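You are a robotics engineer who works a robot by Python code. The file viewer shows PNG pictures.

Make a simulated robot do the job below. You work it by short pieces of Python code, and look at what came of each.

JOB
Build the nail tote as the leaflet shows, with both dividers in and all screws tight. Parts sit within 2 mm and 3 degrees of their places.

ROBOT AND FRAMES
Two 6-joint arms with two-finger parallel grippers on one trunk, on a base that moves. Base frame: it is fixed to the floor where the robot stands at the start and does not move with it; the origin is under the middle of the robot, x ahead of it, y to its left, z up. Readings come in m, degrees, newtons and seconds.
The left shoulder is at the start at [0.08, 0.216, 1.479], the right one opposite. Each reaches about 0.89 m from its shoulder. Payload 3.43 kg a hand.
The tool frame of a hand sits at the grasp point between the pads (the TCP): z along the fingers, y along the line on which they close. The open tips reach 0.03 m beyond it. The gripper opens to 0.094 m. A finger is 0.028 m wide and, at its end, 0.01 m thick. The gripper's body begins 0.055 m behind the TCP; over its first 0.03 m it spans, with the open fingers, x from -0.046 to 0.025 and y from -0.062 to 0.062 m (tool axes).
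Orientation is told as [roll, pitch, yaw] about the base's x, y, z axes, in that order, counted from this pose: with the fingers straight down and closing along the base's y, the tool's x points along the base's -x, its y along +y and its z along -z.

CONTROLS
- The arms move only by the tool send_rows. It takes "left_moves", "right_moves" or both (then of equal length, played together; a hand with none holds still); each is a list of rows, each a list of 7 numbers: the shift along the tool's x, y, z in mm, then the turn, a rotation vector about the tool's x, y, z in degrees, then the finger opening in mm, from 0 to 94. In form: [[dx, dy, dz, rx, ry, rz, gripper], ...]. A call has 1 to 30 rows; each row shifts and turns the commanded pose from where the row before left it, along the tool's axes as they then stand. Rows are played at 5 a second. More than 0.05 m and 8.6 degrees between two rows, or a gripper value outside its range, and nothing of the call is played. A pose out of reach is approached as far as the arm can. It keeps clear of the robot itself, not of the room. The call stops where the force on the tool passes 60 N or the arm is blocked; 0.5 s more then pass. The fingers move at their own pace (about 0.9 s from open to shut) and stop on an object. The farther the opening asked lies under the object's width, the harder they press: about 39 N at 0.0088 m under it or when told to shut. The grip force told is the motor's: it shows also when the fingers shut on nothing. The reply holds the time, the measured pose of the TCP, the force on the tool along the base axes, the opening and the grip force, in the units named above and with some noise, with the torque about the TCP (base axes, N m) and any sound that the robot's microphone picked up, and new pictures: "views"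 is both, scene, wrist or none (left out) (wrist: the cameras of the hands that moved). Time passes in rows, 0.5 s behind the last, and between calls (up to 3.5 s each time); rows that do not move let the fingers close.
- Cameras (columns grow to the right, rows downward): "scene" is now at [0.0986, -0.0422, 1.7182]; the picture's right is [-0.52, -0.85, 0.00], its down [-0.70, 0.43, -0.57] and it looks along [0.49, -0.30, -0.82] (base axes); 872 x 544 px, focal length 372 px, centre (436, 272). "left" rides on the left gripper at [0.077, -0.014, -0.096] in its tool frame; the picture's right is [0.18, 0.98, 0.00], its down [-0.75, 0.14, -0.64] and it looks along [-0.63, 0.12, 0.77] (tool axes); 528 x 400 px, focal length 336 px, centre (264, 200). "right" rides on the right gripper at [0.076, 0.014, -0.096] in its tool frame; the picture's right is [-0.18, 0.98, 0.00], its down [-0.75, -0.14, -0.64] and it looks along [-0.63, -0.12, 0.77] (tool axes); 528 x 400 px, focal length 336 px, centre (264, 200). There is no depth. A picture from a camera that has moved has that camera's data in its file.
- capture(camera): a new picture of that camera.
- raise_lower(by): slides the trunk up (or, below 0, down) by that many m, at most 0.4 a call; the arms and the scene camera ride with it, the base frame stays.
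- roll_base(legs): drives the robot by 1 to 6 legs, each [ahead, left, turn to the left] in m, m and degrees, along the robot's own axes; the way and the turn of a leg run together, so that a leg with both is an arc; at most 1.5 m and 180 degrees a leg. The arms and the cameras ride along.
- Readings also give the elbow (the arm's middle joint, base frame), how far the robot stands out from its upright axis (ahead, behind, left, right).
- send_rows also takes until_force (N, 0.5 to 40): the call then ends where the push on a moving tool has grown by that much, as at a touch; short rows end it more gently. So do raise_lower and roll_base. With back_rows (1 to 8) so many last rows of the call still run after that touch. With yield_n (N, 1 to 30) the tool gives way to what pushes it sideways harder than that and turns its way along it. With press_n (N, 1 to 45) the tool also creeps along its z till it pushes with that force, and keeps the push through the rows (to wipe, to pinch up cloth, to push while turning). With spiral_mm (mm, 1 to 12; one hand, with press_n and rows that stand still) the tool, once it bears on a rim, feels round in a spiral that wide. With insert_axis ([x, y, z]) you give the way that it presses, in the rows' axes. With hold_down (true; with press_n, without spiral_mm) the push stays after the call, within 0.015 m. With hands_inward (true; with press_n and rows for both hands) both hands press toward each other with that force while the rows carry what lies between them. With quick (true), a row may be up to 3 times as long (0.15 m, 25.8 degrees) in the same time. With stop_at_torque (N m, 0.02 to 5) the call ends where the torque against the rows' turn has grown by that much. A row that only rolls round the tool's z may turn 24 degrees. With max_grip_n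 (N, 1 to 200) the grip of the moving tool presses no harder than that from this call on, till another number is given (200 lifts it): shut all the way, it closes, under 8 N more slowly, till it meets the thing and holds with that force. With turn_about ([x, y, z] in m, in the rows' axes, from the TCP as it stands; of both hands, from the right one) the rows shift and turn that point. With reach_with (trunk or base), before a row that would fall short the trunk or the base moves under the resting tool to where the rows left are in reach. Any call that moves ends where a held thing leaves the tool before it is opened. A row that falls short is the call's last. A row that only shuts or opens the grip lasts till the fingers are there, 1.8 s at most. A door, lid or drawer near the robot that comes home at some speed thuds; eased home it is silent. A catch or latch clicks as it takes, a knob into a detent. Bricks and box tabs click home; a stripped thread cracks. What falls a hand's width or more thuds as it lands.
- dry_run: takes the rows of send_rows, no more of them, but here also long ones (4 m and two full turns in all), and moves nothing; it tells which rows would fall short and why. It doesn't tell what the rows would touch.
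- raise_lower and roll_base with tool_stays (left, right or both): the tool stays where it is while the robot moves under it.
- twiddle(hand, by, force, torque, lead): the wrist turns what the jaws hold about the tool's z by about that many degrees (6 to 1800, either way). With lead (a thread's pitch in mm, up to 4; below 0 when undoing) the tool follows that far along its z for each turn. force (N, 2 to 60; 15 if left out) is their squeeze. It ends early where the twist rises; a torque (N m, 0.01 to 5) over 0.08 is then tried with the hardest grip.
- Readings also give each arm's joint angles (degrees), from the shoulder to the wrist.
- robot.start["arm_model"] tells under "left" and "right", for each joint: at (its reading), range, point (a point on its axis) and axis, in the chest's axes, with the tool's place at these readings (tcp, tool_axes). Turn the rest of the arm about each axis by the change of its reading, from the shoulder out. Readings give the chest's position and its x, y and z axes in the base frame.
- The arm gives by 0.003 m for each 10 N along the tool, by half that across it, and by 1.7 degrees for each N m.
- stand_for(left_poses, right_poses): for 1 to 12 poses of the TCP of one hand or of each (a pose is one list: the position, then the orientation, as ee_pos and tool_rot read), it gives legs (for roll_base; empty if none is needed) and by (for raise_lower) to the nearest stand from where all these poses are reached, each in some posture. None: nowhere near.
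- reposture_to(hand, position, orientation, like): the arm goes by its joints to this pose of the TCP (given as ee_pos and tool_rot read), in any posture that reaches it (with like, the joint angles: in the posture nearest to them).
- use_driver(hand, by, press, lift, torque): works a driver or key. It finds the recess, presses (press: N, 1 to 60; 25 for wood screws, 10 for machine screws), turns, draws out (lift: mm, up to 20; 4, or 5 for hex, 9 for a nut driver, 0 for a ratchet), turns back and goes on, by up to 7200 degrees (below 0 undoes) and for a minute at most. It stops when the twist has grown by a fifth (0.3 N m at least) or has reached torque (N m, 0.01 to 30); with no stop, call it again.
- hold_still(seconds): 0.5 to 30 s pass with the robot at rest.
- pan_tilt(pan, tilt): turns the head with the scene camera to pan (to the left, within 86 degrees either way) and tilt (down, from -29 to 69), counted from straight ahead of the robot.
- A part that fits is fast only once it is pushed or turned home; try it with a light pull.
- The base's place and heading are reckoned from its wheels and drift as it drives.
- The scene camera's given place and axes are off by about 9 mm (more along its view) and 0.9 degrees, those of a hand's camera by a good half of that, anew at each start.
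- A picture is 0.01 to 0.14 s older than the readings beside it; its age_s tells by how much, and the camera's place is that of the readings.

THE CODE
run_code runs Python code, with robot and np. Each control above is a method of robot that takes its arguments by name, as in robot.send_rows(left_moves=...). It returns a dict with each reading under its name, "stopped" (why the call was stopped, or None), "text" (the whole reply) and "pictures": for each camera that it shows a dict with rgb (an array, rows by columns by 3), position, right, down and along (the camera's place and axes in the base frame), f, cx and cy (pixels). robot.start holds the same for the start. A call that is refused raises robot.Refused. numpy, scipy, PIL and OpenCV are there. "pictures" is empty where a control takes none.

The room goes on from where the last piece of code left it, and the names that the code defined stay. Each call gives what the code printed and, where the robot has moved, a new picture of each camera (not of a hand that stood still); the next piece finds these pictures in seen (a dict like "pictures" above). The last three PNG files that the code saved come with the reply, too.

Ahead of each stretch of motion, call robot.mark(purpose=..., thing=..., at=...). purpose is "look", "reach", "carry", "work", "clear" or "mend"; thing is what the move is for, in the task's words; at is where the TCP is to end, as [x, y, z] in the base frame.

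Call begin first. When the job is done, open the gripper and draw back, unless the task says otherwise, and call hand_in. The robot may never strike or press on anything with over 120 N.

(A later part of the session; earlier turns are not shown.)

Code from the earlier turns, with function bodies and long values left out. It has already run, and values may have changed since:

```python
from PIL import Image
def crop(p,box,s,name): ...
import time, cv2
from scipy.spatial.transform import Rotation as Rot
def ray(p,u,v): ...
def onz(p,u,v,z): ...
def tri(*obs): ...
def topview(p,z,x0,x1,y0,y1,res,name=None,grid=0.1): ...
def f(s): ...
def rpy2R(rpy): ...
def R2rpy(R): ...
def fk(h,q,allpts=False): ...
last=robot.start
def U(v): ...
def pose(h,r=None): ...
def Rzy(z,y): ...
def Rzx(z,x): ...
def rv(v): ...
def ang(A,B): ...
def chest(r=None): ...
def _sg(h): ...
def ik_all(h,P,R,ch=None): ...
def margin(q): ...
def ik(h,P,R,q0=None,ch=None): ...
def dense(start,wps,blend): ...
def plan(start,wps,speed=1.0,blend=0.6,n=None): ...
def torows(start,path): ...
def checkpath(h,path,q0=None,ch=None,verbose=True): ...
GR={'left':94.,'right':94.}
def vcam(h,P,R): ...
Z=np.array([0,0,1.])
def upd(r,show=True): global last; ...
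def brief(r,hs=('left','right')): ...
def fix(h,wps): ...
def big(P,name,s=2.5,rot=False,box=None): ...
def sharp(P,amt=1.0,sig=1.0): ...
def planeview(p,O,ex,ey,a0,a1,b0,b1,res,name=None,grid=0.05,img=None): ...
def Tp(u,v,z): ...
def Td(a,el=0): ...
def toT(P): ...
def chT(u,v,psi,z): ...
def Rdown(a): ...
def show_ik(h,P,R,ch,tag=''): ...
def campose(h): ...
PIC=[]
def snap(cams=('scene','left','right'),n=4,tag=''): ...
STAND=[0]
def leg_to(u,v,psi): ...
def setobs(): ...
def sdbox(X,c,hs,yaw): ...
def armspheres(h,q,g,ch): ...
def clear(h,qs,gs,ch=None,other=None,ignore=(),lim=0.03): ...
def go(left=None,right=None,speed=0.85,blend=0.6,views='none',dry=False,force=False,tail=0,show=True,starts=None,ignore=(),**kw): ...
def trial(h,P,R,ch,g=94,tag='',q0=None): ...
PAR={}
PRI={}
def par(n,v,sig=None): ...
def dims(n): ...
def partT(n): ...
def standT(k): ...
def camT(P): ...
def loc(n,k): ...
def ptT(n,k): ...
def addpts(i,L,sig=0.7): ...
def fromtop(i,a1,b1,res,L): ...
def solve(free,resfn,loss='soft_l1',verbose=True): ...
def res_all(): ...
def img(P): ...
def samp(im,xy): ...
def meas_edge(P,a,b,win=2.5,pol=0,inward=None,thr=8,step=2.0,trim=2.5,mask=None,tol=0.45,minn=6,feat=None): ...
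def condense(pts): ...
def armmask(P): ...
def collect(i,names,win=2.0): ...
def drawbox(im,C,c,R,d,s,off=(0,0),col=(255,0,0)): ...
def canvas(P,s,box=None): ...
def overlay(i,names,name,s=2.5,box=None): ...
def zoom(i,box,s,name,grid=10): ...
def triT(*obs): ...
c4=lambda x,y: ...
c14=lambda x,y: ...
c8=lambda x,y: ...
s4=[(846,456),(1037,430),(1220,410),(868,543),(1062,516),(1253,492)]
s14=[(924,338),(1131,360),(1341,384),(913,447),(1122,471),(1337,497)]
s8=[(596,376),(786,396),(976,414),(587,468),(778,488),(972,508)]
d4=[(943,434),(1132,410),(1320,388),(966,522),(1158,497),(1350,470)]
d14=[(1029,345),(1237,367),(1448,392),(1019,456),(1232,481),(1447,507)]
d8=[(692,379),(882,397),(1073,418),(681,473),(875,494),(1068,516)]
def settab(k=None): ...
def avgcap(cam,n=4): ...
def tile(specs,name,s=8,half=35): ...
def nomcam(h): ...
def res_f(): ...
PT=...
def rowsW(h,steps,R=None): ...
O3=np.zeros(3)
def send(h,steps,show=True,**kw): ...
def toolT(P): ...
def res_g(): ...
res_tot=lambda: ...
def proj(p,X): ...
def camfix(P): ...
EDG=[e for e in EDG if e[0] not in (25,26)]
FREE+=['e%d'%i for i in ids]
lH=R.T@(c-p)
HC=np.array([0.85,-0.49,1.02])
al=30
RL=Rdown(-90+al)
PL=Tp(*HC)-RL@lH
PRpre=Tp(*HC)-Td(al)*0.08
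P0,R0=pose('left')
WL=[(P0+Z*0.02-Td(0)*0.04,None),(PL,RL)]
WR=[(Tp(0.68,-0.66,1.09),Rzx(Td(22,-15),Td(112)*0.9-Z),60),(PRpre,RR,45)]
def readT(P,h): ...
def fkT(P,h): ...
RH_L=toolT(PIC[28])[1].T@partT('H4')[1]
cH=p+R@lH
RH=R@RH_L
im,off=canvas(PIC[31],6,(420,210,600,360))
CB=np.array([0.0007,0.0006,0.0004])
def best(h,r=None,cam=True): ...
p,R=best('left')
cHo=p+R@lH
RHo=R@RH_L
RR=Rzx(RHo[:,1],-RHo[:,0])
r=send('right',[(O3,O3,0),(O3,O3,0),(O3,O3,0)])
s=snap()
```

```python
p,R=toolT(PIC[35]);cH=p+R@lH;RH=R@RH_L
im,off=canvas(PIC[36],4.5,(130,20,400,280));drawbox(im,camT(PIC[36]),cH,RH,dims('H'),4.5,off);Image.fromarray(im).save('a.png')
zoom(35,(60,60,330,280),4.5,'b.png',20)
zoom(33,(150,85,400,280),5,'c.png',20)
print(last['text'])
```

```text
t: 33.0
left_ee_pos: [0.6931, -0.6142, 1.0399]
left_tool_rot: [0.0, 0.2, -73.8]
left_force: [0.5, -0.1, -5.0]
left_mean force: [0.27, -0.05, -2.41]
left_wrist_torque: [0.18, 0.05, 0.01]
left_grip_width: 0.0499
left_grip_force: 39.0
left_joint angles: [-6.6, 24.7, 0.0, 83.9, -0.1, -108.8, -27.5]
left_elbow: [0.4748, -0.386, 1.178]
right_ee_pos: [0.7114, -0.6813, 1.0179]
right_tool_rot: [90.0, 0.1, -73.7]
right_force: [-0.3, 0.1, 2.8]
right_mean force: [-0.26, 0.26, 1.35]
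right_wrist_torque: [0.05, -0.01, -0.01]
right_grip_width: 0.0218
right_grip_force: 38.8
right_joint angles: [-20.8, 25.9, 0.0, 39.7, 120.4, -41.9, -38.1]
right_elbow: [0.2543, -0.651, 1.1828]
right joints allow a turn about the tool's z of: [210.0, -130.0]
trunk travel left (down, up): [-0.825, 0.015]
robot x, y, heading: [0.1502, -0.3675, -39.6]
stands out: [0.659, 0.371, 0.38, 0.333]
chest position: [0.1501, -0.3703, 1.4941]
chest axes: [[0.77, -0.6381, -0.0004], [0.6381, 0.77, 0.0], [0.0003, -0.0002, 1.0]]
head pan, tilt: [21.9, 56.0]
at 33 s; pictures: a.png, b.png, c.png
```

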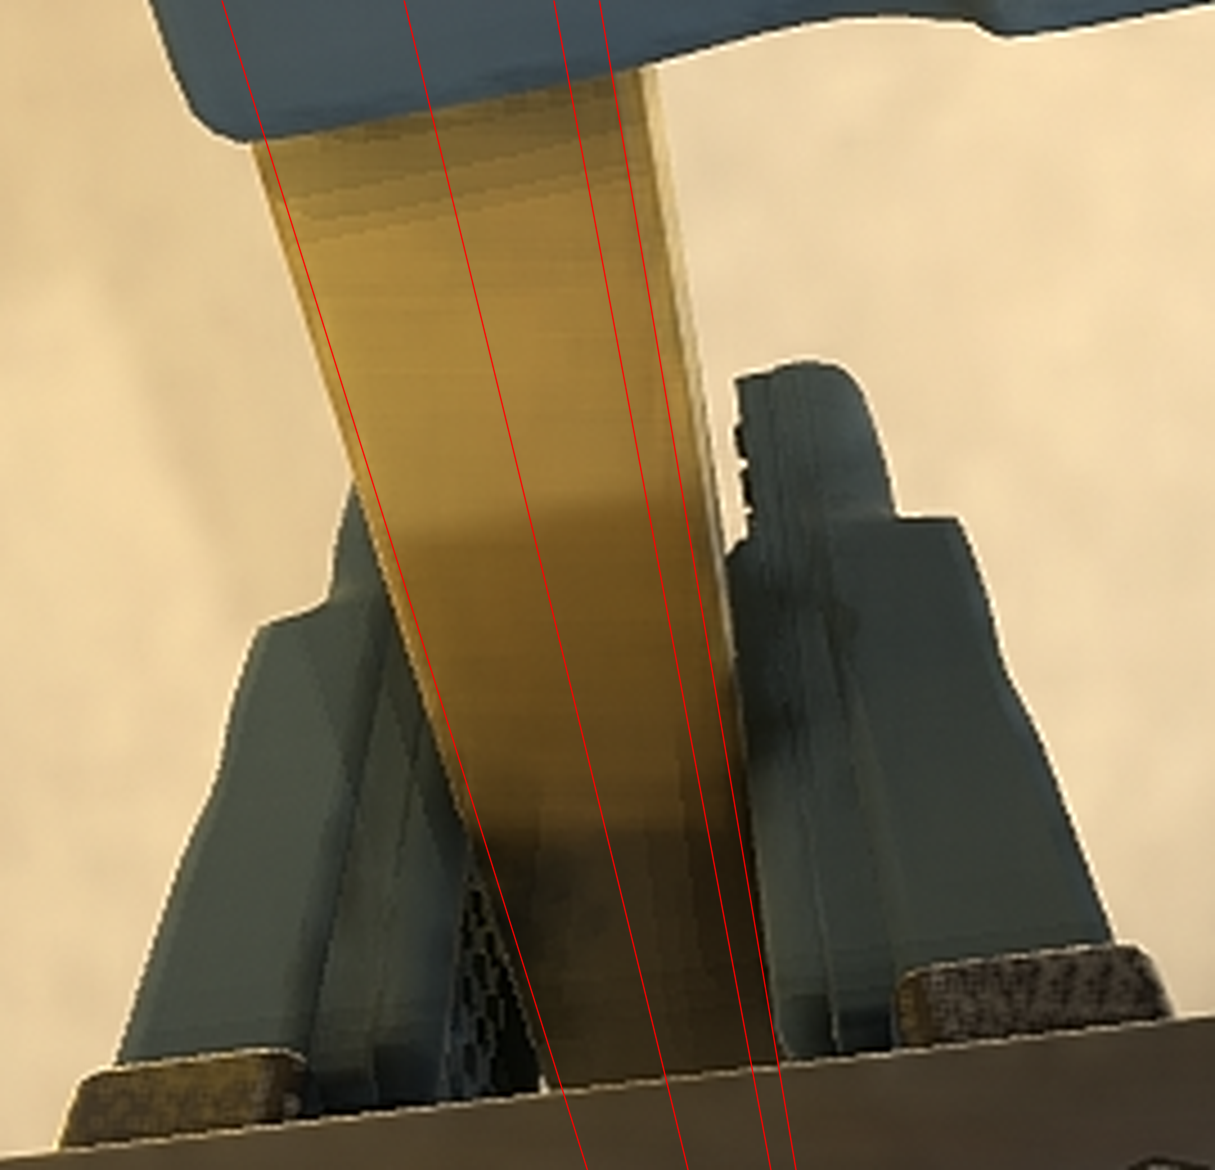

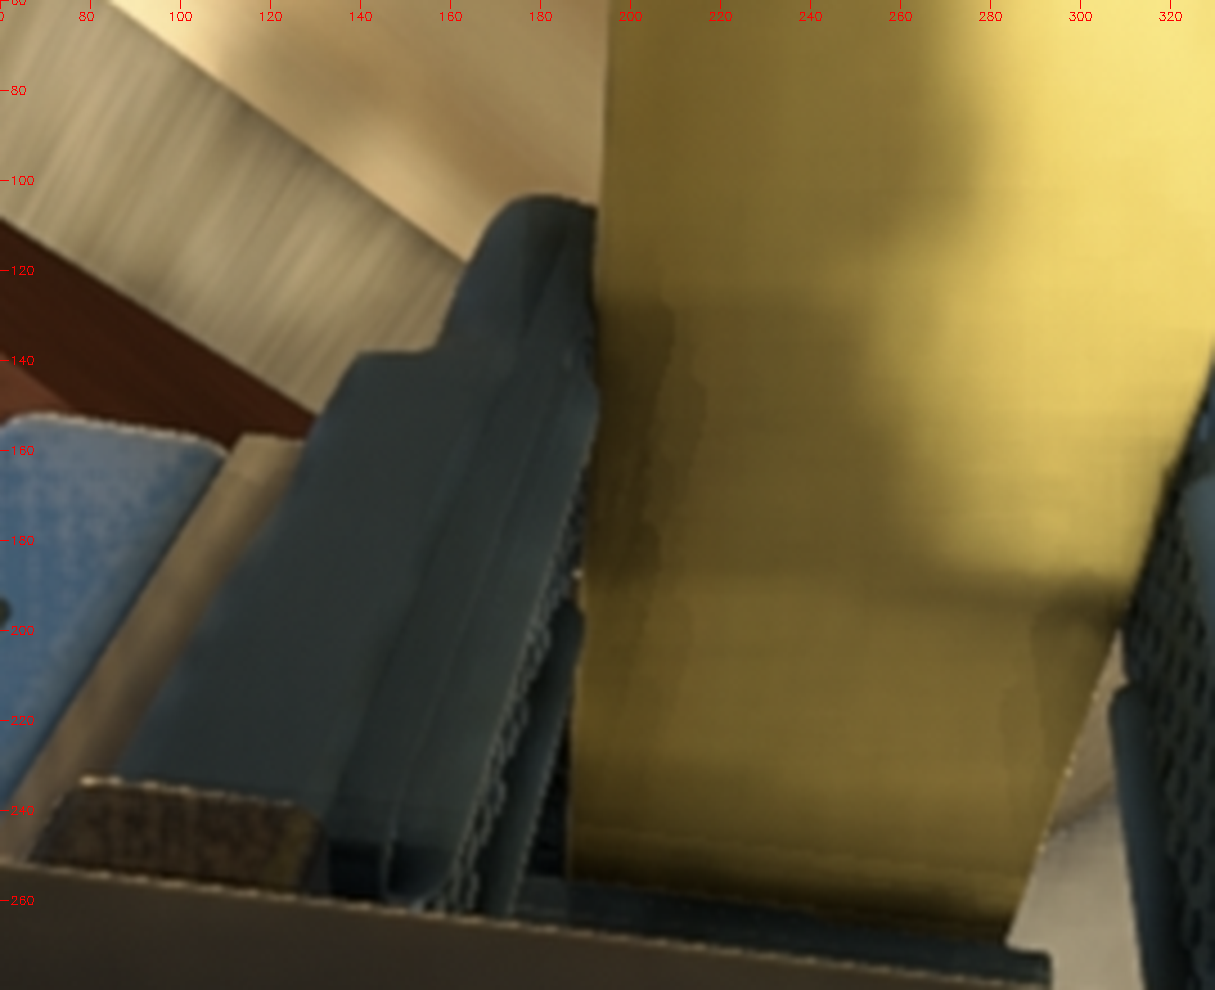

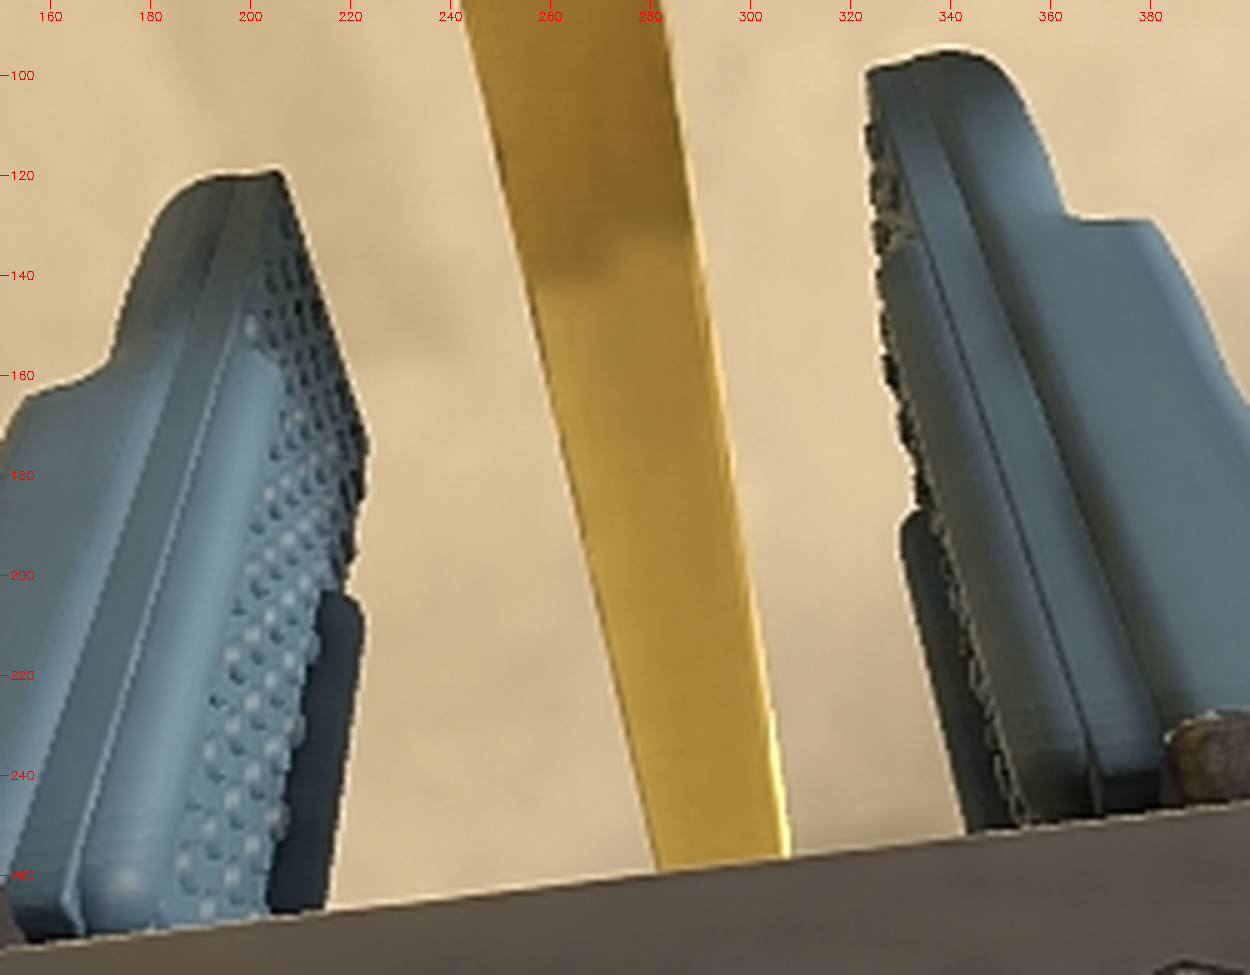

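```python
PRI['t']=(np.array([0.015]),np.array([0.0001]));PRI['dH']=(np.array([0.270,0.050]),np.array([0.0005,0.0002]))
solve(FREE,res_tot,verbose=False);settab();ZT=PAR['zt'][0]
for k in ['c_left','c_scene','zt','fing','dH','dS','dE','dB','dD','hE','hS']: print(k,PAR[k])
p,R=toolT(PIC[28]);c,Rh=partT('H4');lH=R.T@(c-p);RH_L=R.T@Rh
pl,Rl_=best('left');pr,Rr_=best('right');HinR=(Rr_.T@(pl+Rl_@lH-pr),Rr_.T@Rl_@RH_L);print(HinR)
robot.mark(purpose='clear',thing='handle',at=(pl+Z*0.05).tolist())
r=send('left',[(O3,O3,68)],show=False)
HP=np.array([0.69,-0.511]);ALP=16
Rhold=Rzx(Td(ALP),-Z);Pabove=Tp(*HP,0.985)
WL=[(pl+Z*0.035,None,70),(Tp(0.86,-0.30,1.075),rv(Td(90)*-8)@Rdown(-45),70)]
WR=[(pr+Z*0.0001,None),(Tp(0.80,-0.51,1.02),Rzx(Td(26),Td(116)-0.15*Z)),(Pabove,Rhold)]
go(left=WL[:1],dry=True);go(left=WL,right=WR,dry=True);
for zc in (1.494,1.40,1.36):
    trial('right',Pabove,Rhold,chT(0.11,-0.295,0,zc),22,'main %.2f'%zc,np.array([-20,10,0,70,130,-40,-130.]))
    trial('right',Pabove-Z*0.045,Rhold,chT(0.11,-0.295,0,zc),22,'main down',np.array([-20,10,0,70,130,-40,-130.]))
```

```text
c_left [ 0.0042  0.001   0.0028 -0.0625 -0.306  -0.2018  0.0007]
c_scene [ 0.0016 -0.0126 -0.0191 -0.0495 -0.859   0.42   -0.0005]
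zt [0.8011]
fing [0.0139 0.0301 0.0009]
dH [0.2702 0.05  ]
dS [0.2995 0.0905]
dE [0.21   0.1402]
dB [0.2796 0.1497]
dD [0.1501 0.0638]
hE [0.0383]
hS [0.0075 0.0216]
(array([ 0.0019, -0.0005,  0.0018]), array([[-1.    ,  0.0018,  0.0029],
       [ 0.0029, -0.0053,  1.    ],
       [ 0.0018,  1.    ,  0.0053]]))
left rows 1 min margin 0.9 max step 5.2 end [  -7.   26.    0.   88.   -0. -114.  -28.]
every row is in reach
left rows 15 min margin 1.4 max step 1.8 end [   9.   20.    0.   98.   -3. -110.  -29.]
right rows 15 min margin 28.7 max step 10.2 end [ -23.   -6.    0.   75.  135.  -28. -139.]
every row is in reach
main 1.49 [  11.   -2.   72.  125.  -33. -130.] m 39 {}
main down [  11.    3.   56.  136.  -40. -143.] m 28 {'table': (0.03, 'cam', 0)}
main 1.40 [ 11.  -7.  94.  95. -27. -96.] m 53 {}
main down [  11.   -5.   84.  111.  -29. -113.] m 53 {'table': (0.03, 'cam', 0)}
main 1.36 [ 11.  -8. 102.  81. -27. -80.] m 45 {}
main down [ 11.  -7.  93.  97. -27. -98.] m 54 {'table': (0.03, 'cam', 0)}
at 34 s; pictures: scene, left
```

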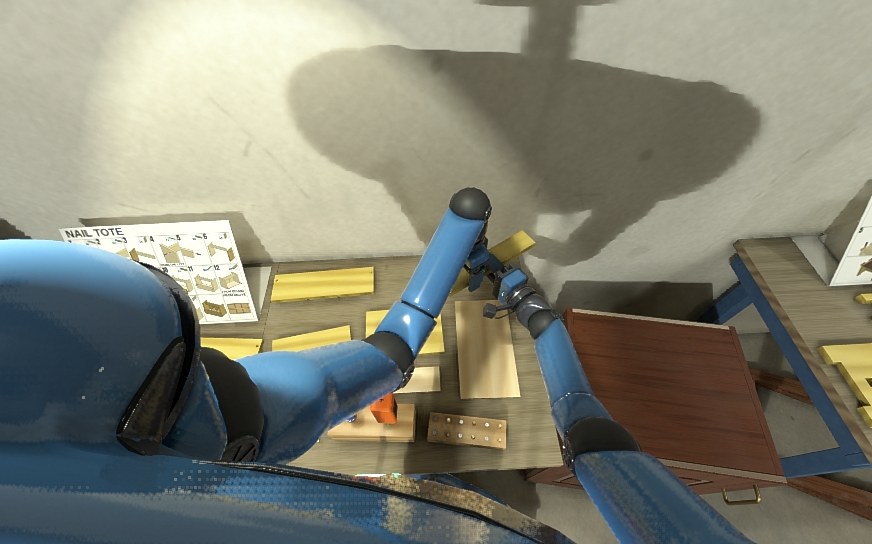

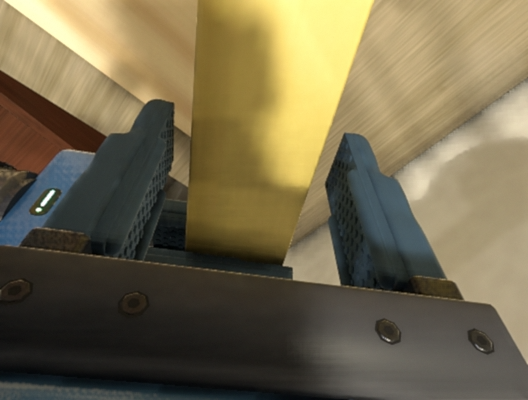

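```python
def go(left=None,right=None,speed=0.85,blend=0.6,views='none',dry=False,force=False,tail=0,show=True,starts=None,ignore=(),delay=None,early=None,**kw):
    W={h:fix(h,w) for h,w in (('left',left),('right',right)) if w};delay=delay or {};early=early or {}
    st={h:(starts[h] if starts and h in starts else best(h))+(GR[h],) for h in W}
    n=max(len(plan(st[h],W[h],speed,blend))+delay.get(h,0)+early.get(h,0) for h in W)
    paths={}
    for h in W:
        p=plan(st[h],W[h],speed,blend,n-delay.get(h,0)-early.get(h,0));paths[h]=[st[h]]*delay.get(h,0)+p+[p[-1]]*early.get(h,0)
    ok=True;QS={}
    for h in W:
        QS[h]=checkpath(h,paths[h],verbose=show or dry)
        if QS[h] is None or min(margin(q) for q in QS[h])<0.5: ok=False
        elif np.abs(np.diff(np.array([last[h+'_joint angles']]+QS[h]),axis=0)).max()>45: ok=False;print('joint jump',h)
    if all(QS[h] is not None for h in W):
        for h in W:
            oh='right' if h=='left' else 'left'
            other=list(zip(QS[oh],[p[2] for p in paths[oh]])) if oh in W else [(np.array(last[oh+'_joint angles']),GR[oh])]
            c=clear(h,QS[h],[p[2] for p in paths[h]],other=other,ignore=ignore)
            if c and (show or dry): print('  near:',c)
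            if any(v[0]<0 and not v[1].startswith('finger') for v in c.values()): ok=False;print('  CLASH',h,c)
    rows={h:torows(st[h],paths[h]) for h in W}
    for h in W: rows[h]+= [[0,0,0,0,0,0,rows[h][-1][6]]]*tail
    n+=tail
    if dry:
        if n<=30: print(robot.dry_run(**{h+'_moves':rows[h] for h in W})['text'][:900])
        return paths
    if not ok and not force: raise RuntimeError('path not ok')
    for i in range(0,n,30):
        r=robot.send_rows(**{h+'_moves':rows[h][i:i+30] for h in W},views=views if i+30>=n else 'none',**kw)
        for h in W: GR[h]=rows[h][min(i+29,n-1)][6]
        upd(r,show and (i+30>=n or r['stopped'] is not None))
        if r['stopped']: break
    if show:
        for h in W:
            p,R=best(h);print('  ',h,'T',toT(p),'err mm',((p-W[h][-1][0])*1000).round(1),'deg %.2f'%ang(R,W[h][-1][1]))
    return r
def brief(r,hs=('left','right')):
    print('t',r['t'],'stopped:',r['stopped'])
    for h in hs: print(' ',h,r[h+'_ee_pos'],r[h+'_tool_rot'],'F',r[h+'_force'],r.get(h+'_mean force',''),'T',r[h+'_wrist_torque'],'w',r[h+'_grip_width'],'gf',r[h+'_grip_force'])
    known=('t:','left_','right_','trunk travel','robot x','stands out','chest ','head pan','left joints allow','right joints allow')
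    for l in r['text'].split('\n'):
        if l.strip() and not l.startswith(known): print('  >',l)
robot.mark(purpose='carry',thing='handle',at=Pabove.tolist())
WL=[(pl+Z*0.033,None,70),(Tp(0.86,-0.30,1.06),rv(Td(90)*-6)@Rdown(-26),80)]
r=go(left=WL,right=WR[1:],delay={'right':3},early={'left':5})
s=snap()
lg=leg_to(0.11,-0.295,0);print(lg)
r=upd(robot.roll_base(legs=[lg],tool_stays='right'));STAND[0]=3
par('st3',PAR['st2'],[.01,.01,1]);settab()
print(r['robot x, y, heading'],toT(r['chest position']))
robot.mark(purpose='look',thing='parts on the table',at=r['left_ee_pos'])
r=upd(robot.pan_tilt(pan=-4,tilt=54),False)
s=snap()
```

```text
left rows 18 min margin 1.7 max step 2.6 end [   9.   20.    0.   95.   -2. -109.  -10.]
right rows 18 min margin 28.7 max step 10.2 end [ -23.   -6.    0.   75.  135.  -28. -139.]
t 37.9 stopped: None
  left [0.7655, -0.4972, 1.0594] [2.8, -5.5, -39.8] F [-0.5, -0.3, -0.7]  T [-0.01, -0.02, -0.04] w 0.0797 gf 0.0
  right [0.5515, -0.6603, 0.984] [58.7, -89.5, -56.3] F [0.1, -0.4, 0.5]  T [0.01, 0.02, -0.01] w 0.0218 gf 39.1
   left T [ 0.859  -0.3009  1.0596] err mm [-1.2 -0.7 -0.4] deg 0.16
   right T [ 0.6899 -0.5103  0.9842] err mm [ 0.   0.7 -0.8] deg 0.40
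pics {'scene': 37, 'left': 38, 'right': 39}
[-0.12425413710221112, -0.0014554491076603578, 25.85145158400084]
t 42.2 stopped: None
  left [0.6494, -0.1667, 1.0588] [2.7, -5.5, -14.5] F [-0.3, 0.8, -0.1]  T [0.0, 0.01, 0.03] w 0.0797 gf 0.1
  right [0.5492, -0.6647, 0.9855] [89.1, -89.7, -87.5] F [-0.1, 0.5, 0.2]  T [-0.02, 0.01, -0.02] w 0.0218 gf 39.4
[0.0418, -0.314, -14.2] [ 0.1108 -0.2969  1.4933]
pics {'scene': 40, 'left': 41, 'right': 42}
at 43 s; pictures: scene, right, left
```

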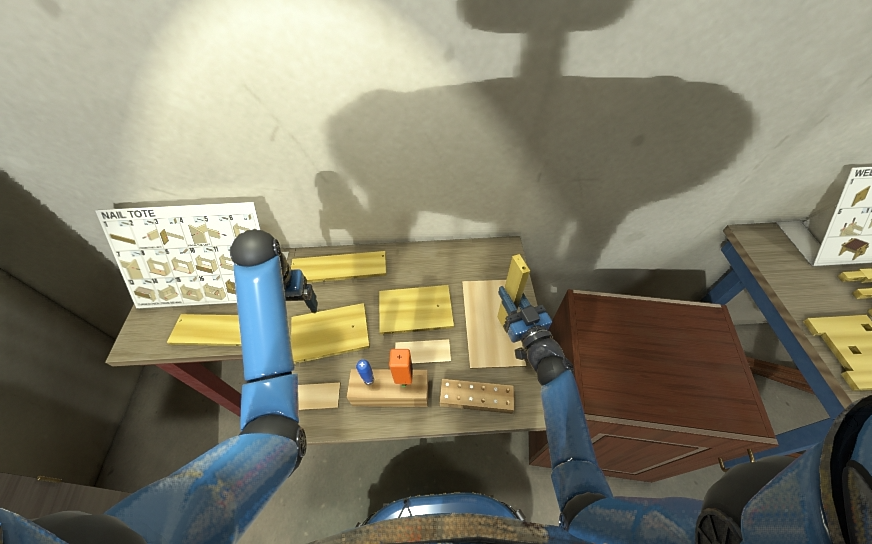

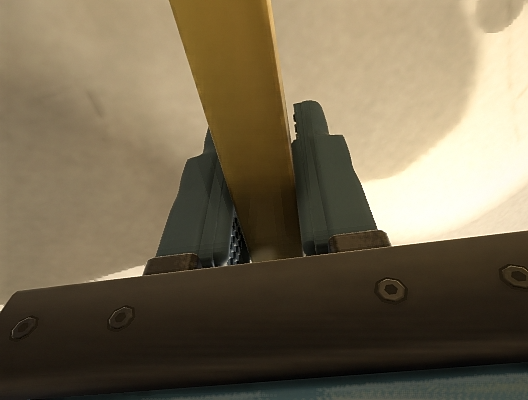

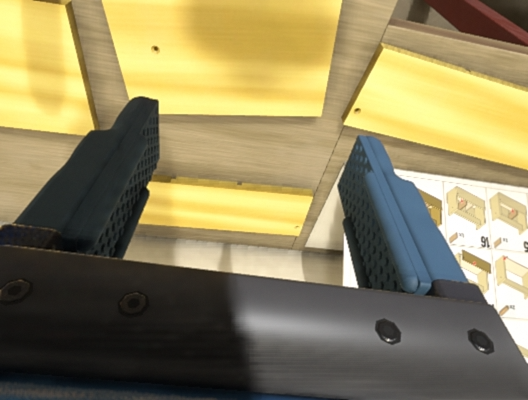

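```python
FLAT=['E1','E2','S1','S2','B','D1','D2']
def fitonly(free,edges,pts=(),verbose=True,extra=None):
    global PT,EDG
    sv=(PT,EDG);PT,EDG=list(pts),edges
    try: solve(free,(lambda:np.concatenate([res_all(),extra()])) if extra else res_all,verbose=verbose)
    finally: PT,EDG=sv
def adde(i):
    n='e%d'%i
    if n not in PAR: par(n,np.zeros(6),[.0007,.0007,.0007,.08,.08,.08])
    if n not in FREE: FREE.append(n)
for w in (4,2): fitonly(['st3'],collect(40,FLAT,w),verbose=w==2)
EDG+=collect(40,FLAT,1.5)+collect(41,FLAT,2.5)+collect(38,FLAT,2.5)+collect(37,FLAT,1.5)+collect(30,['E2','B'],2.5)
FREE.append('st3')
for i in (41,38,30): adde(i)
t0=time.time();solve(FREE,res_tot,verbose=False);settab();ZT=PAR['zt'][0];print(time.time()-t0)
for k in ['st3','c_left','c_scene','zt','fing','dH','dS','dE','dB','dD','hE','hS']+FLAT: print(k,PAR[k])
print(np.sqrt(np.mean(res_all()**2)))
overlay(40,FLAT,'a.png',3.5,(160,230,580,450));overlay(41,FLAT,'b.png',2,(0,0,528,300))
```

```text
rms 0.4
st3 [-0.0018  0.0001  0.3113] +- [0.0002 0.0005 0.0326]
13.108532667160034
st3 [-0.0017  0.0004  0.3057]
c_left [ 0.0042  0.0009  0.0028 -0.1289 -0.3022 -0.2055  0.0009]
c_scene [ 0.0012 -0.0126 -0.0186 -0.0561 -0.8382  0.3894 -0.0005]
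zt [0.8009]
fing [0.0139 0.03   0.0009]
dH [0.2703 0.05  ]
dS [0.2997 0.0903]
dE [0.2098 0.1402]
dB [0.2795 0.1497]
dD [0.1499 0.0638]
hE [0.0383]
hS [0.0076 0.0215]
E1 [  0.7246  -0.0243 -81.8361]
E2 [  0.7801  -0.2692 -88.7346]
S1 [  0.7551   0.2712 -95.8007]
S2 [  0.9538  -0.0315 -88.531 ]
B [ 0.7261 -0.4874 -2.3771]
D1 [  0.5469   0.0114 -91.0436]
D2 [  0.6459  -0.2839 -91.1004]
0.40462523719433297
at 43 s; pictures: a.png, b.png
```

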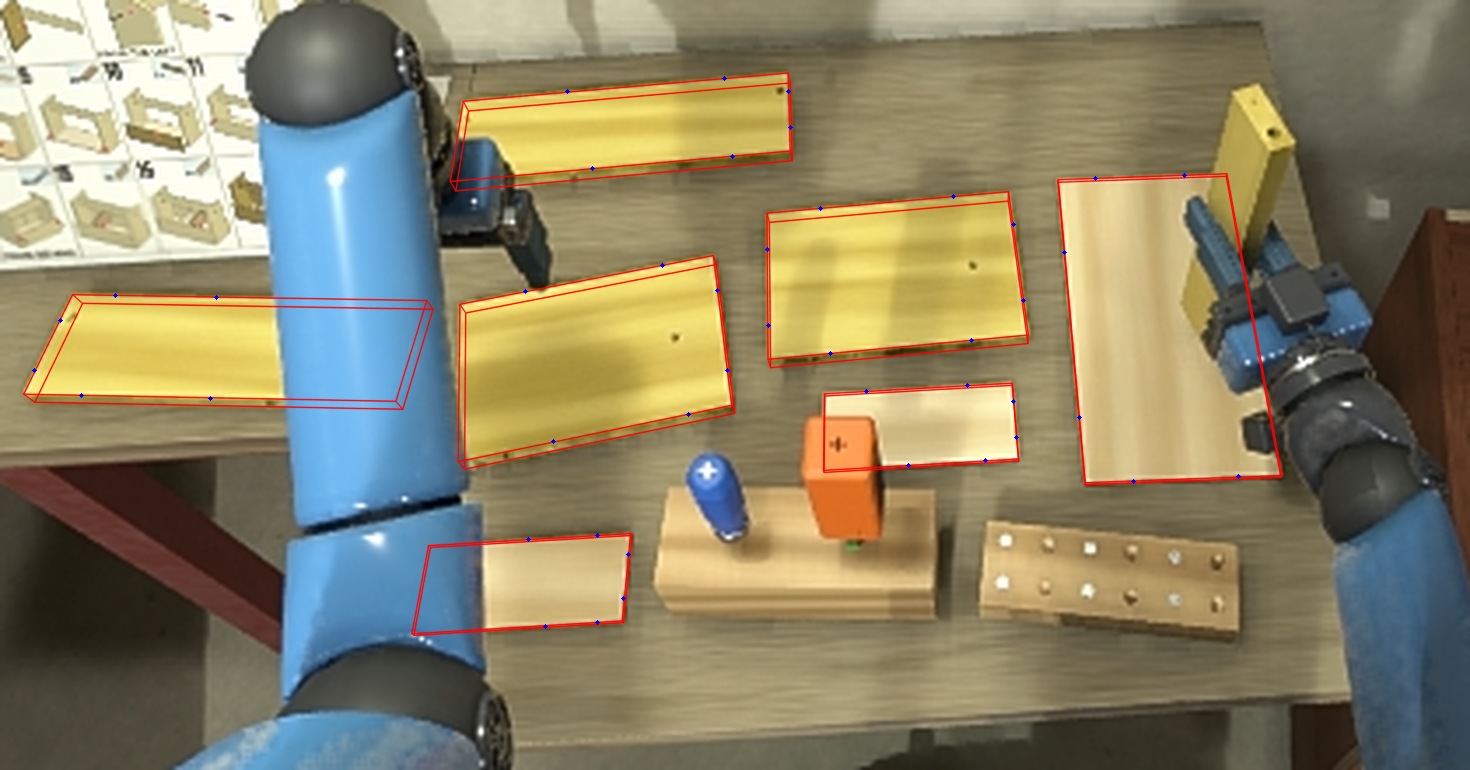

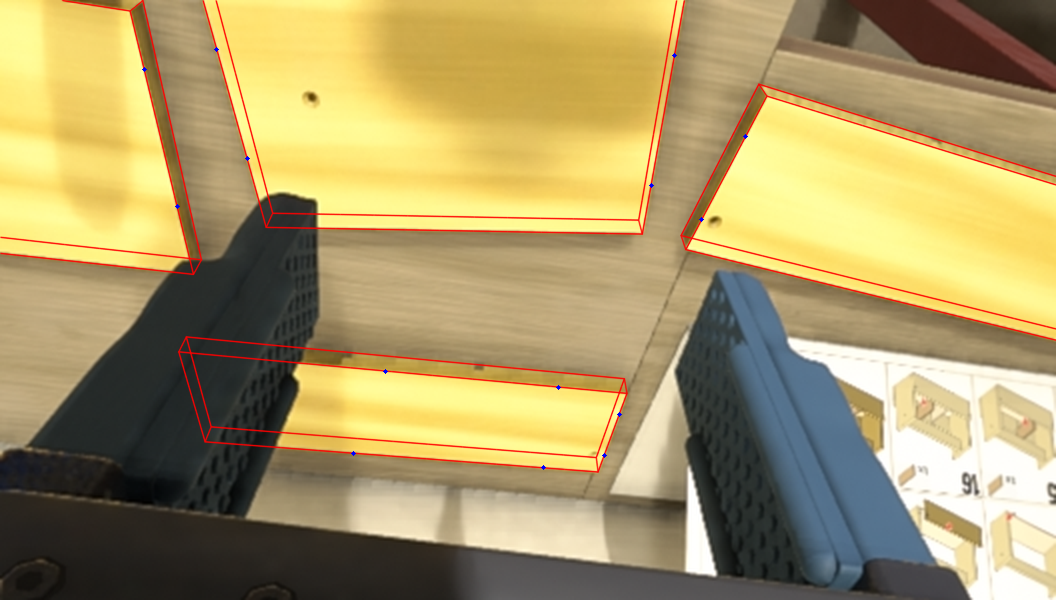

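```python
robot.mark(purpose='carry',thing='handle',at=Tp(*HP,0.942).tolist())
r=upd(robot.raise_lower(by=-0.052,until_force=3));print(r['chest position'],toT(best('right')[0]))
s=snap()
SCR=[];DOW=[]
for a,b,c in zip(s4,s14,s8): X,e=triT(c4(*a),c14(*b),c8(*c));SCR.append(X)
for a,b,c in zip(d4,d14,d8): X,e=triT(c4(*a),c14(*b),c8(*c));DOW.append(X)
print(np.array(SCR),np.array(DOW),triT(c4(575,199),c14(480,179),c8(180,140),(40,160+838/3.5,230+444/3.5)))
d=DOW[3]
WL=[(Tp(0.66,-0.20,1.01),rv(Td(90)*-4)@Rdown(-5),50),(Tp(0.62,-0.345,0.99),Rdown(-10),30),(Tp(d[0]-0.005,d[1],0.94),Rdown(-10),22)]
go(left=WL,dry=True,blend=1.0);
```

```text
t 46.7 stopped: the force on the tool changed by as much as was asked; the commanded pose is now the measured one
  left [0.6506, -0.1668, 1.0194] [2.7, -5.6, -14.5] F [-0.5, 0.3, 0.7]  T [0.02, -0.02, 0.0] w 0.0797 gf 0.0
  right [0.548, -0.664, 0.9429] [98.4, -89.6, -96.7] F [0.2, -1.2, 1.9]  T [-0.05, -0.04, 0.0] w 0.0218 gf 39.1
  > stopped: the force on the tool changed by as much as was asked; the commanded pose is now the measured one
[0.0389, -0.3145, 1.4487] [ 0.6902 -0.5123  0.9427]
pics {'scene': 43, 'left': 44, 'right': 45}
[[ 0.5388 -0.3411  0.8382]
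 [ 0.5282 -0.4003  0.8387]
 [ 0.5191 -0.4598  0.8337]
 [ 0.5103 -0.3363  0.8351]
 [ 0.4991 -0.395   0.8373]
 [ 0.4886 -0.4543  0.8365]] [[ 0.5341 -0.3711  0.8425]
 [ 0.524  -0.4301  0.8418]
 [ 0.5131 -0.489   0.8411]
 [ 0.505  -0.3657  0.8401]
 [ 0.4944 -0.4249  0.8396]
 [ 0.4828 -0.4831  0.8424]] (array([ 0.54  , -0.2391,  1.0253]), array([0. , 0.2, 0.3, 0.3]))
left rows 13 min margin 4.8 max step 4.7 end [ -42.   11.    0.   94.   -0. -105.   33.]
every row is in reach
at 47 s; pictures: scene, right, left
```

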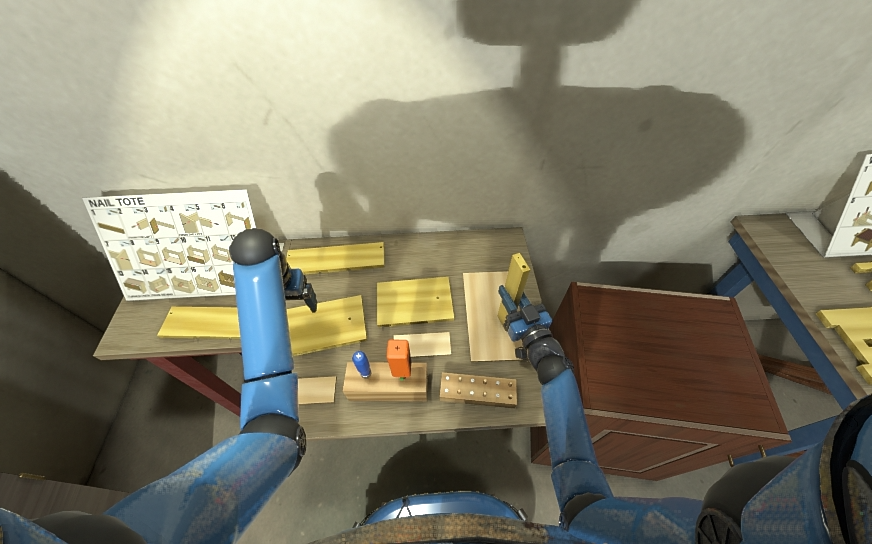

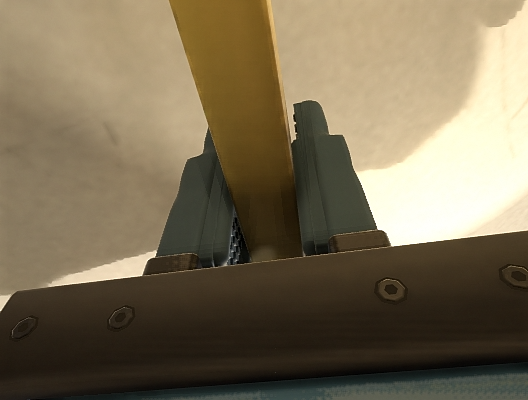

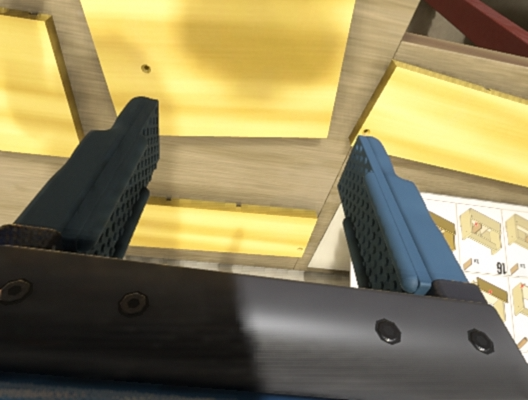

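```python
robot.mark(purpose='reach',thing='dowel',at=Tp(d[0],d[1],0.868).tolist())
r=go(left=WL,blend=1.0,tail=1)
s=snap(('scene','left'));zoom(s['left']['id'],(100,0,420,200),4,'a.png',20)
```

```text
left rows 13 min margin 4.8 max step 4.7 end [ -42.   11.    0.   94.   -0. -105.   33.]
t 49.6 stopped: None
  left [0.3985, -0.4767, 0.9371] [-0.1, 0.0, -24.0] F [-0.1, 0.2, -0.8]  T [0.01, -0.02, 0.0] w 0.0224 gf 0.0
  right [0.548, -0.6639, 0.9429] [103.7, -89.7, -101.9] F [0.3, 0.2, 0.6]  T [0.02, 0.01, -0.01] w 0.0218 gf 38.4
   left T [ 0.4992 -0.3664  0.9377] err mm [-1.  -0.5 -2.3] deg 0.06
pics {'scene': 46, 'left': 47}
at 50 s; pictures: scene, right, left, a.png
```

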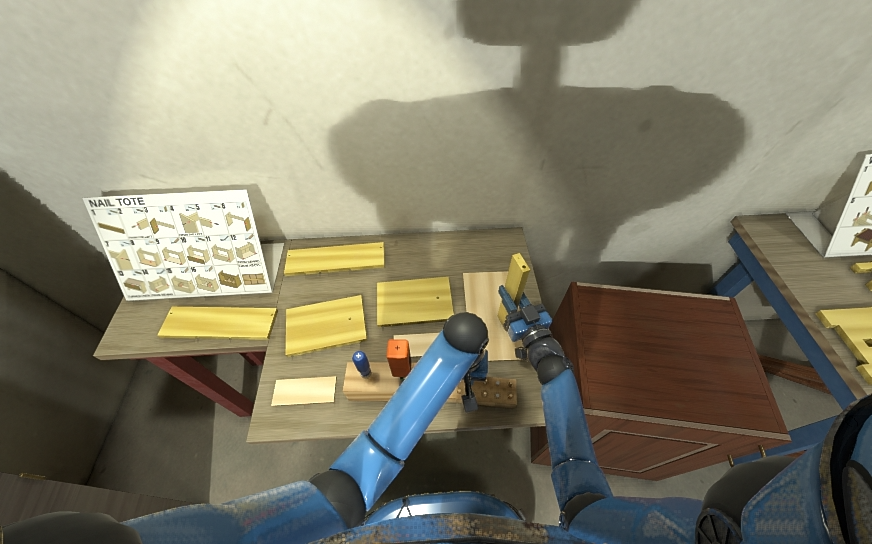

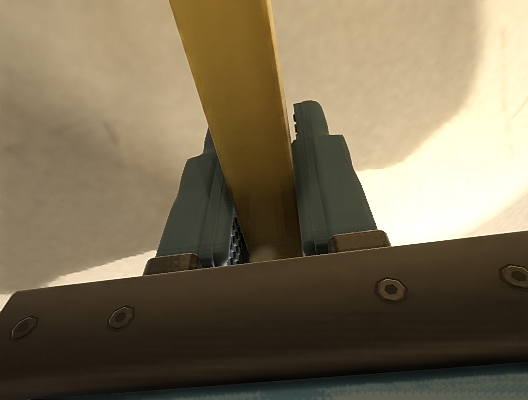

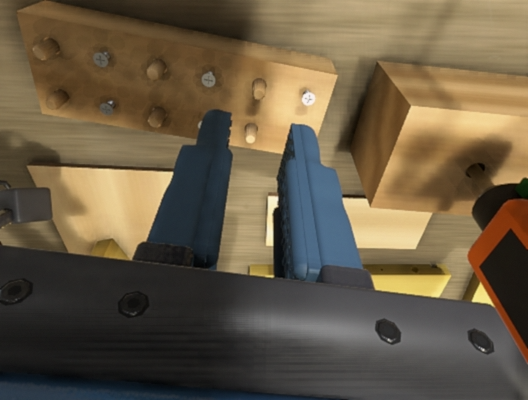

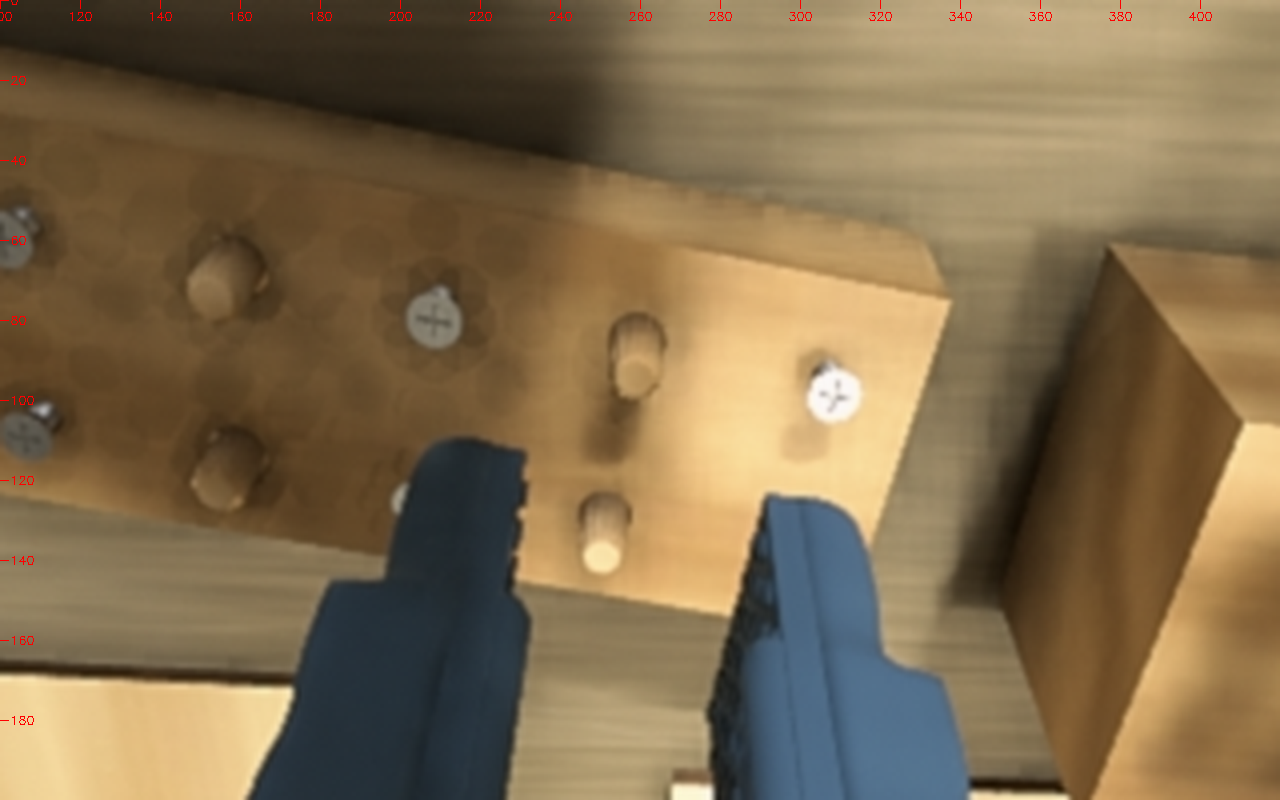

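```python
zoom(47,(0,0,200,140),6,'a.png',20);zoom(47,(380,100,528,380),4,'b.png',20)
par('blk',[0.511,-0.412,-100.0],[.01,.01,3]);par('blkh',[0.830,0.837,0.843,0.030],[.004,.004,.004,.0002])
def blkpt(col,row,kind):
    u,v,a=PAR['blk'];h=PAR['blkh'];z={'base':h[0],'screw':h[1],'dowel':h[2]}[kind]
    return np.array([u,v,z])+rv([0,0,a])@np.array([(col-2.5)*h[3],(row-0.5)*h[3],0])
BP=[(47,1,0,'base',259.2,85.0),(47,1,0,'dowel',258.7,93.7),(47,1,1,'base',251.2,129.3),(47,1,1,'dowel',250.3,138.6),(47,0,0,'screw',308.3,98.3),(47,2,0,'screw',208.6,79.6),(47,4,0,'screw',101.3,59.8),(47,4,1,'screw',106.8,108.6),(47,3,0,'dowel',152.3,73.5),(47,3,1,'dowel',153.6,121.5)]
for cf,L in ((c4,s4),(c14,s14),(c8,s8)):
    for k,p_ in enumerate(L): i,u,v=cf(*p_);BP.append((i,2*(k%3),1-k//3,'screw',u,v))
def res_b(): 
    C={i:camT(PIC[i]) for i in {b[0] for b in BP}}
    return np.concatenate([(proj(C[i],blkpt(c_,r_,k))-[u,v])/0.4 for i,c_,r_,k,u,v in BP])
adde(47);E_=collect(47,['B','D2','E2'],2.5);EDG+=E_
fitonly(['blk','blkh','e47'],E_,extra=res_b);print(res_b()[:20].round(1))
print(blkpt(1,0,'dowel'))
```

```text
rms 0.97
blk [   0.511    -0.4128 -100.2105] +- [0.0003 0.0002 0.1118]
blkh [0.8313 0.8373 0.8438 0.03  ] +- [0.0008 0.0007 0.0007 0.0001]
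e47 [ 0.0019 -0.0001 -0.0011 -0.1144  0.0819  0.028 ] +- [0.0003 0.0003 0.0003 0.0632 0.0465 0.0379]
[ 0.1  0.7  0.5 -0.4 -0.1 -0.6  0.4 -0.2 -0.5  0.2 -0.7 -0.1 -0.4 -1.1  0.4  0.2  1.2  0.5  0.7  1.4]
[ 0.5042 -0.3658  0.8438]
at 50 s; pictures: a.png, b.png
```

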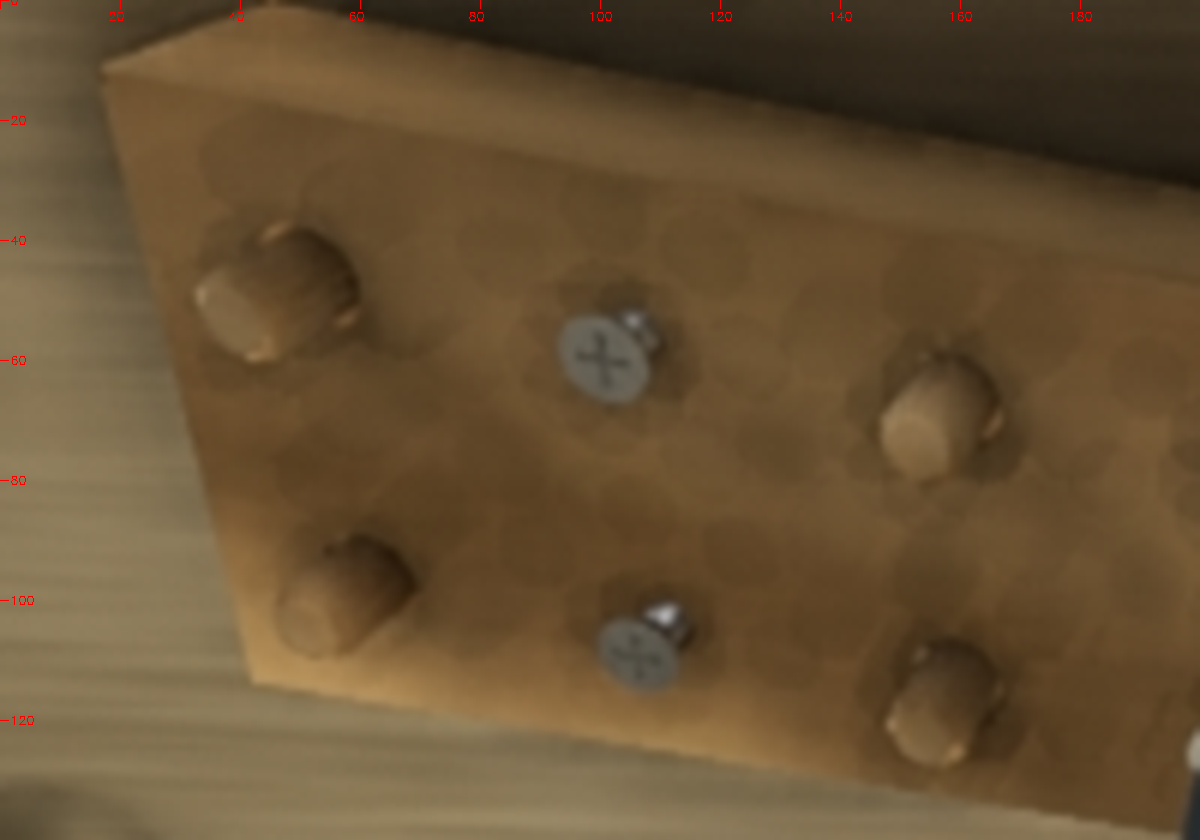

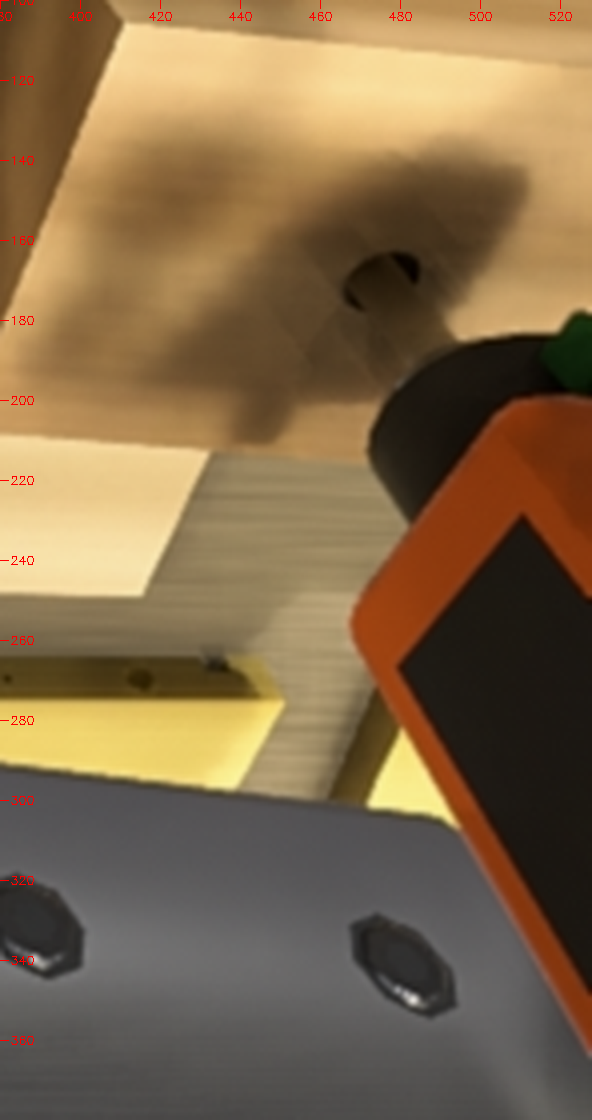

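```python
def onplane(C,u,v,p0,n):
    o,d=ray(C,u,v);return o+d*((p0-o)@n)/(d@n)
C=camT(PIC[47]);c,R=partT('E2')
for uv in [(433.5,265.5),(415,269.7),(381.5,269.5),(451,275.5)]: print(((onplane(C,*uv,c-R[:,1]*0.07,R[:,1])-c)@R+[0.105,0,0.0075])*1000)
print('driver hole',onz(C,475.5,170.5,0.868))
def intool(P,XT):
    """table point -> tool frame of the hand carrying picture P (through the fitted camera pose)"""
    C=camT(P);N=camfix(nomcam(P['cam']));A=np.column_stack([C['right'],C['down'],C['along']]);B=np.column_stack([N['right'],N['down'],N['along']])
    return N['position']+B@A.T@(XT-C['position'])
l=intool(PIC[47],blkpt(1,0,'dowel'));print(l)
p,R=best('left');Pd=p+R@l;print(toT(Pd))
r=go(left=[(Pd+Z*0.040,Rdown(-10),20),(Pd+Z*0.0215,Rdown(-10),20)],speed=0.45,tail=1,ignore=('sblock',))
s=snap(('left',));N=camfix(nomcam('left'))
def toolov(P,pts,name,box=(200,60,330,200),s=7):
    im=zoom(P,box,s,None,20);N=camfix(nomcam(P['cam']))
    for X in pts: cv2.drawMarker(im,tuple(((proj(N,X)-box[:2])*s).astype(int).tolist()),(255,0,0),cv2.MARKER_CROSS,14,1)
    Image.fromarray(im).save(name)
toolov(s['left'],[[0,0,0.0215],[0,0,0.034]],'a.png')
```

```text
[ 14.4975 -70.       1.7966]
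[ 35.9529 -70.       7.2846]
[ 71.0066 -70.       6.8948]
[  1.4304 -70.      14.8785]
driver hole [ 0.5395 -0.2371  0.868 ]
[-0.0027  0.0005  0.0937]
[ 0.5019 -0.3664  0.8439]
left rows 5 min margin 12.4 max step 3.5 end [-42.  11.   0.  81.   0. -91.  33.]
t 51.0 stopped: None
  left [0.4013, -0.4766, 0.8671] [0.3, -0.2, -24.0] F [0.3, -0.5, 1.1]  T [-0.01, 0.0, 0.0] w 0.0205 gf 0.0
  right [0.5479, -0.6639, 0.9429] [108.2, -89.6, -106.5] F [0.1, 0.4, 0.8]  T [-0.01, 0.01, -0.02] w 0.0218 gf 39.4
   left T [ 0.5019 -0.3651  0.8676] err mm [0.3 1.3 2.1] deg 0.27
pics {'left': 48}
at 51 s; pictures: scene, right, left, a.png
```

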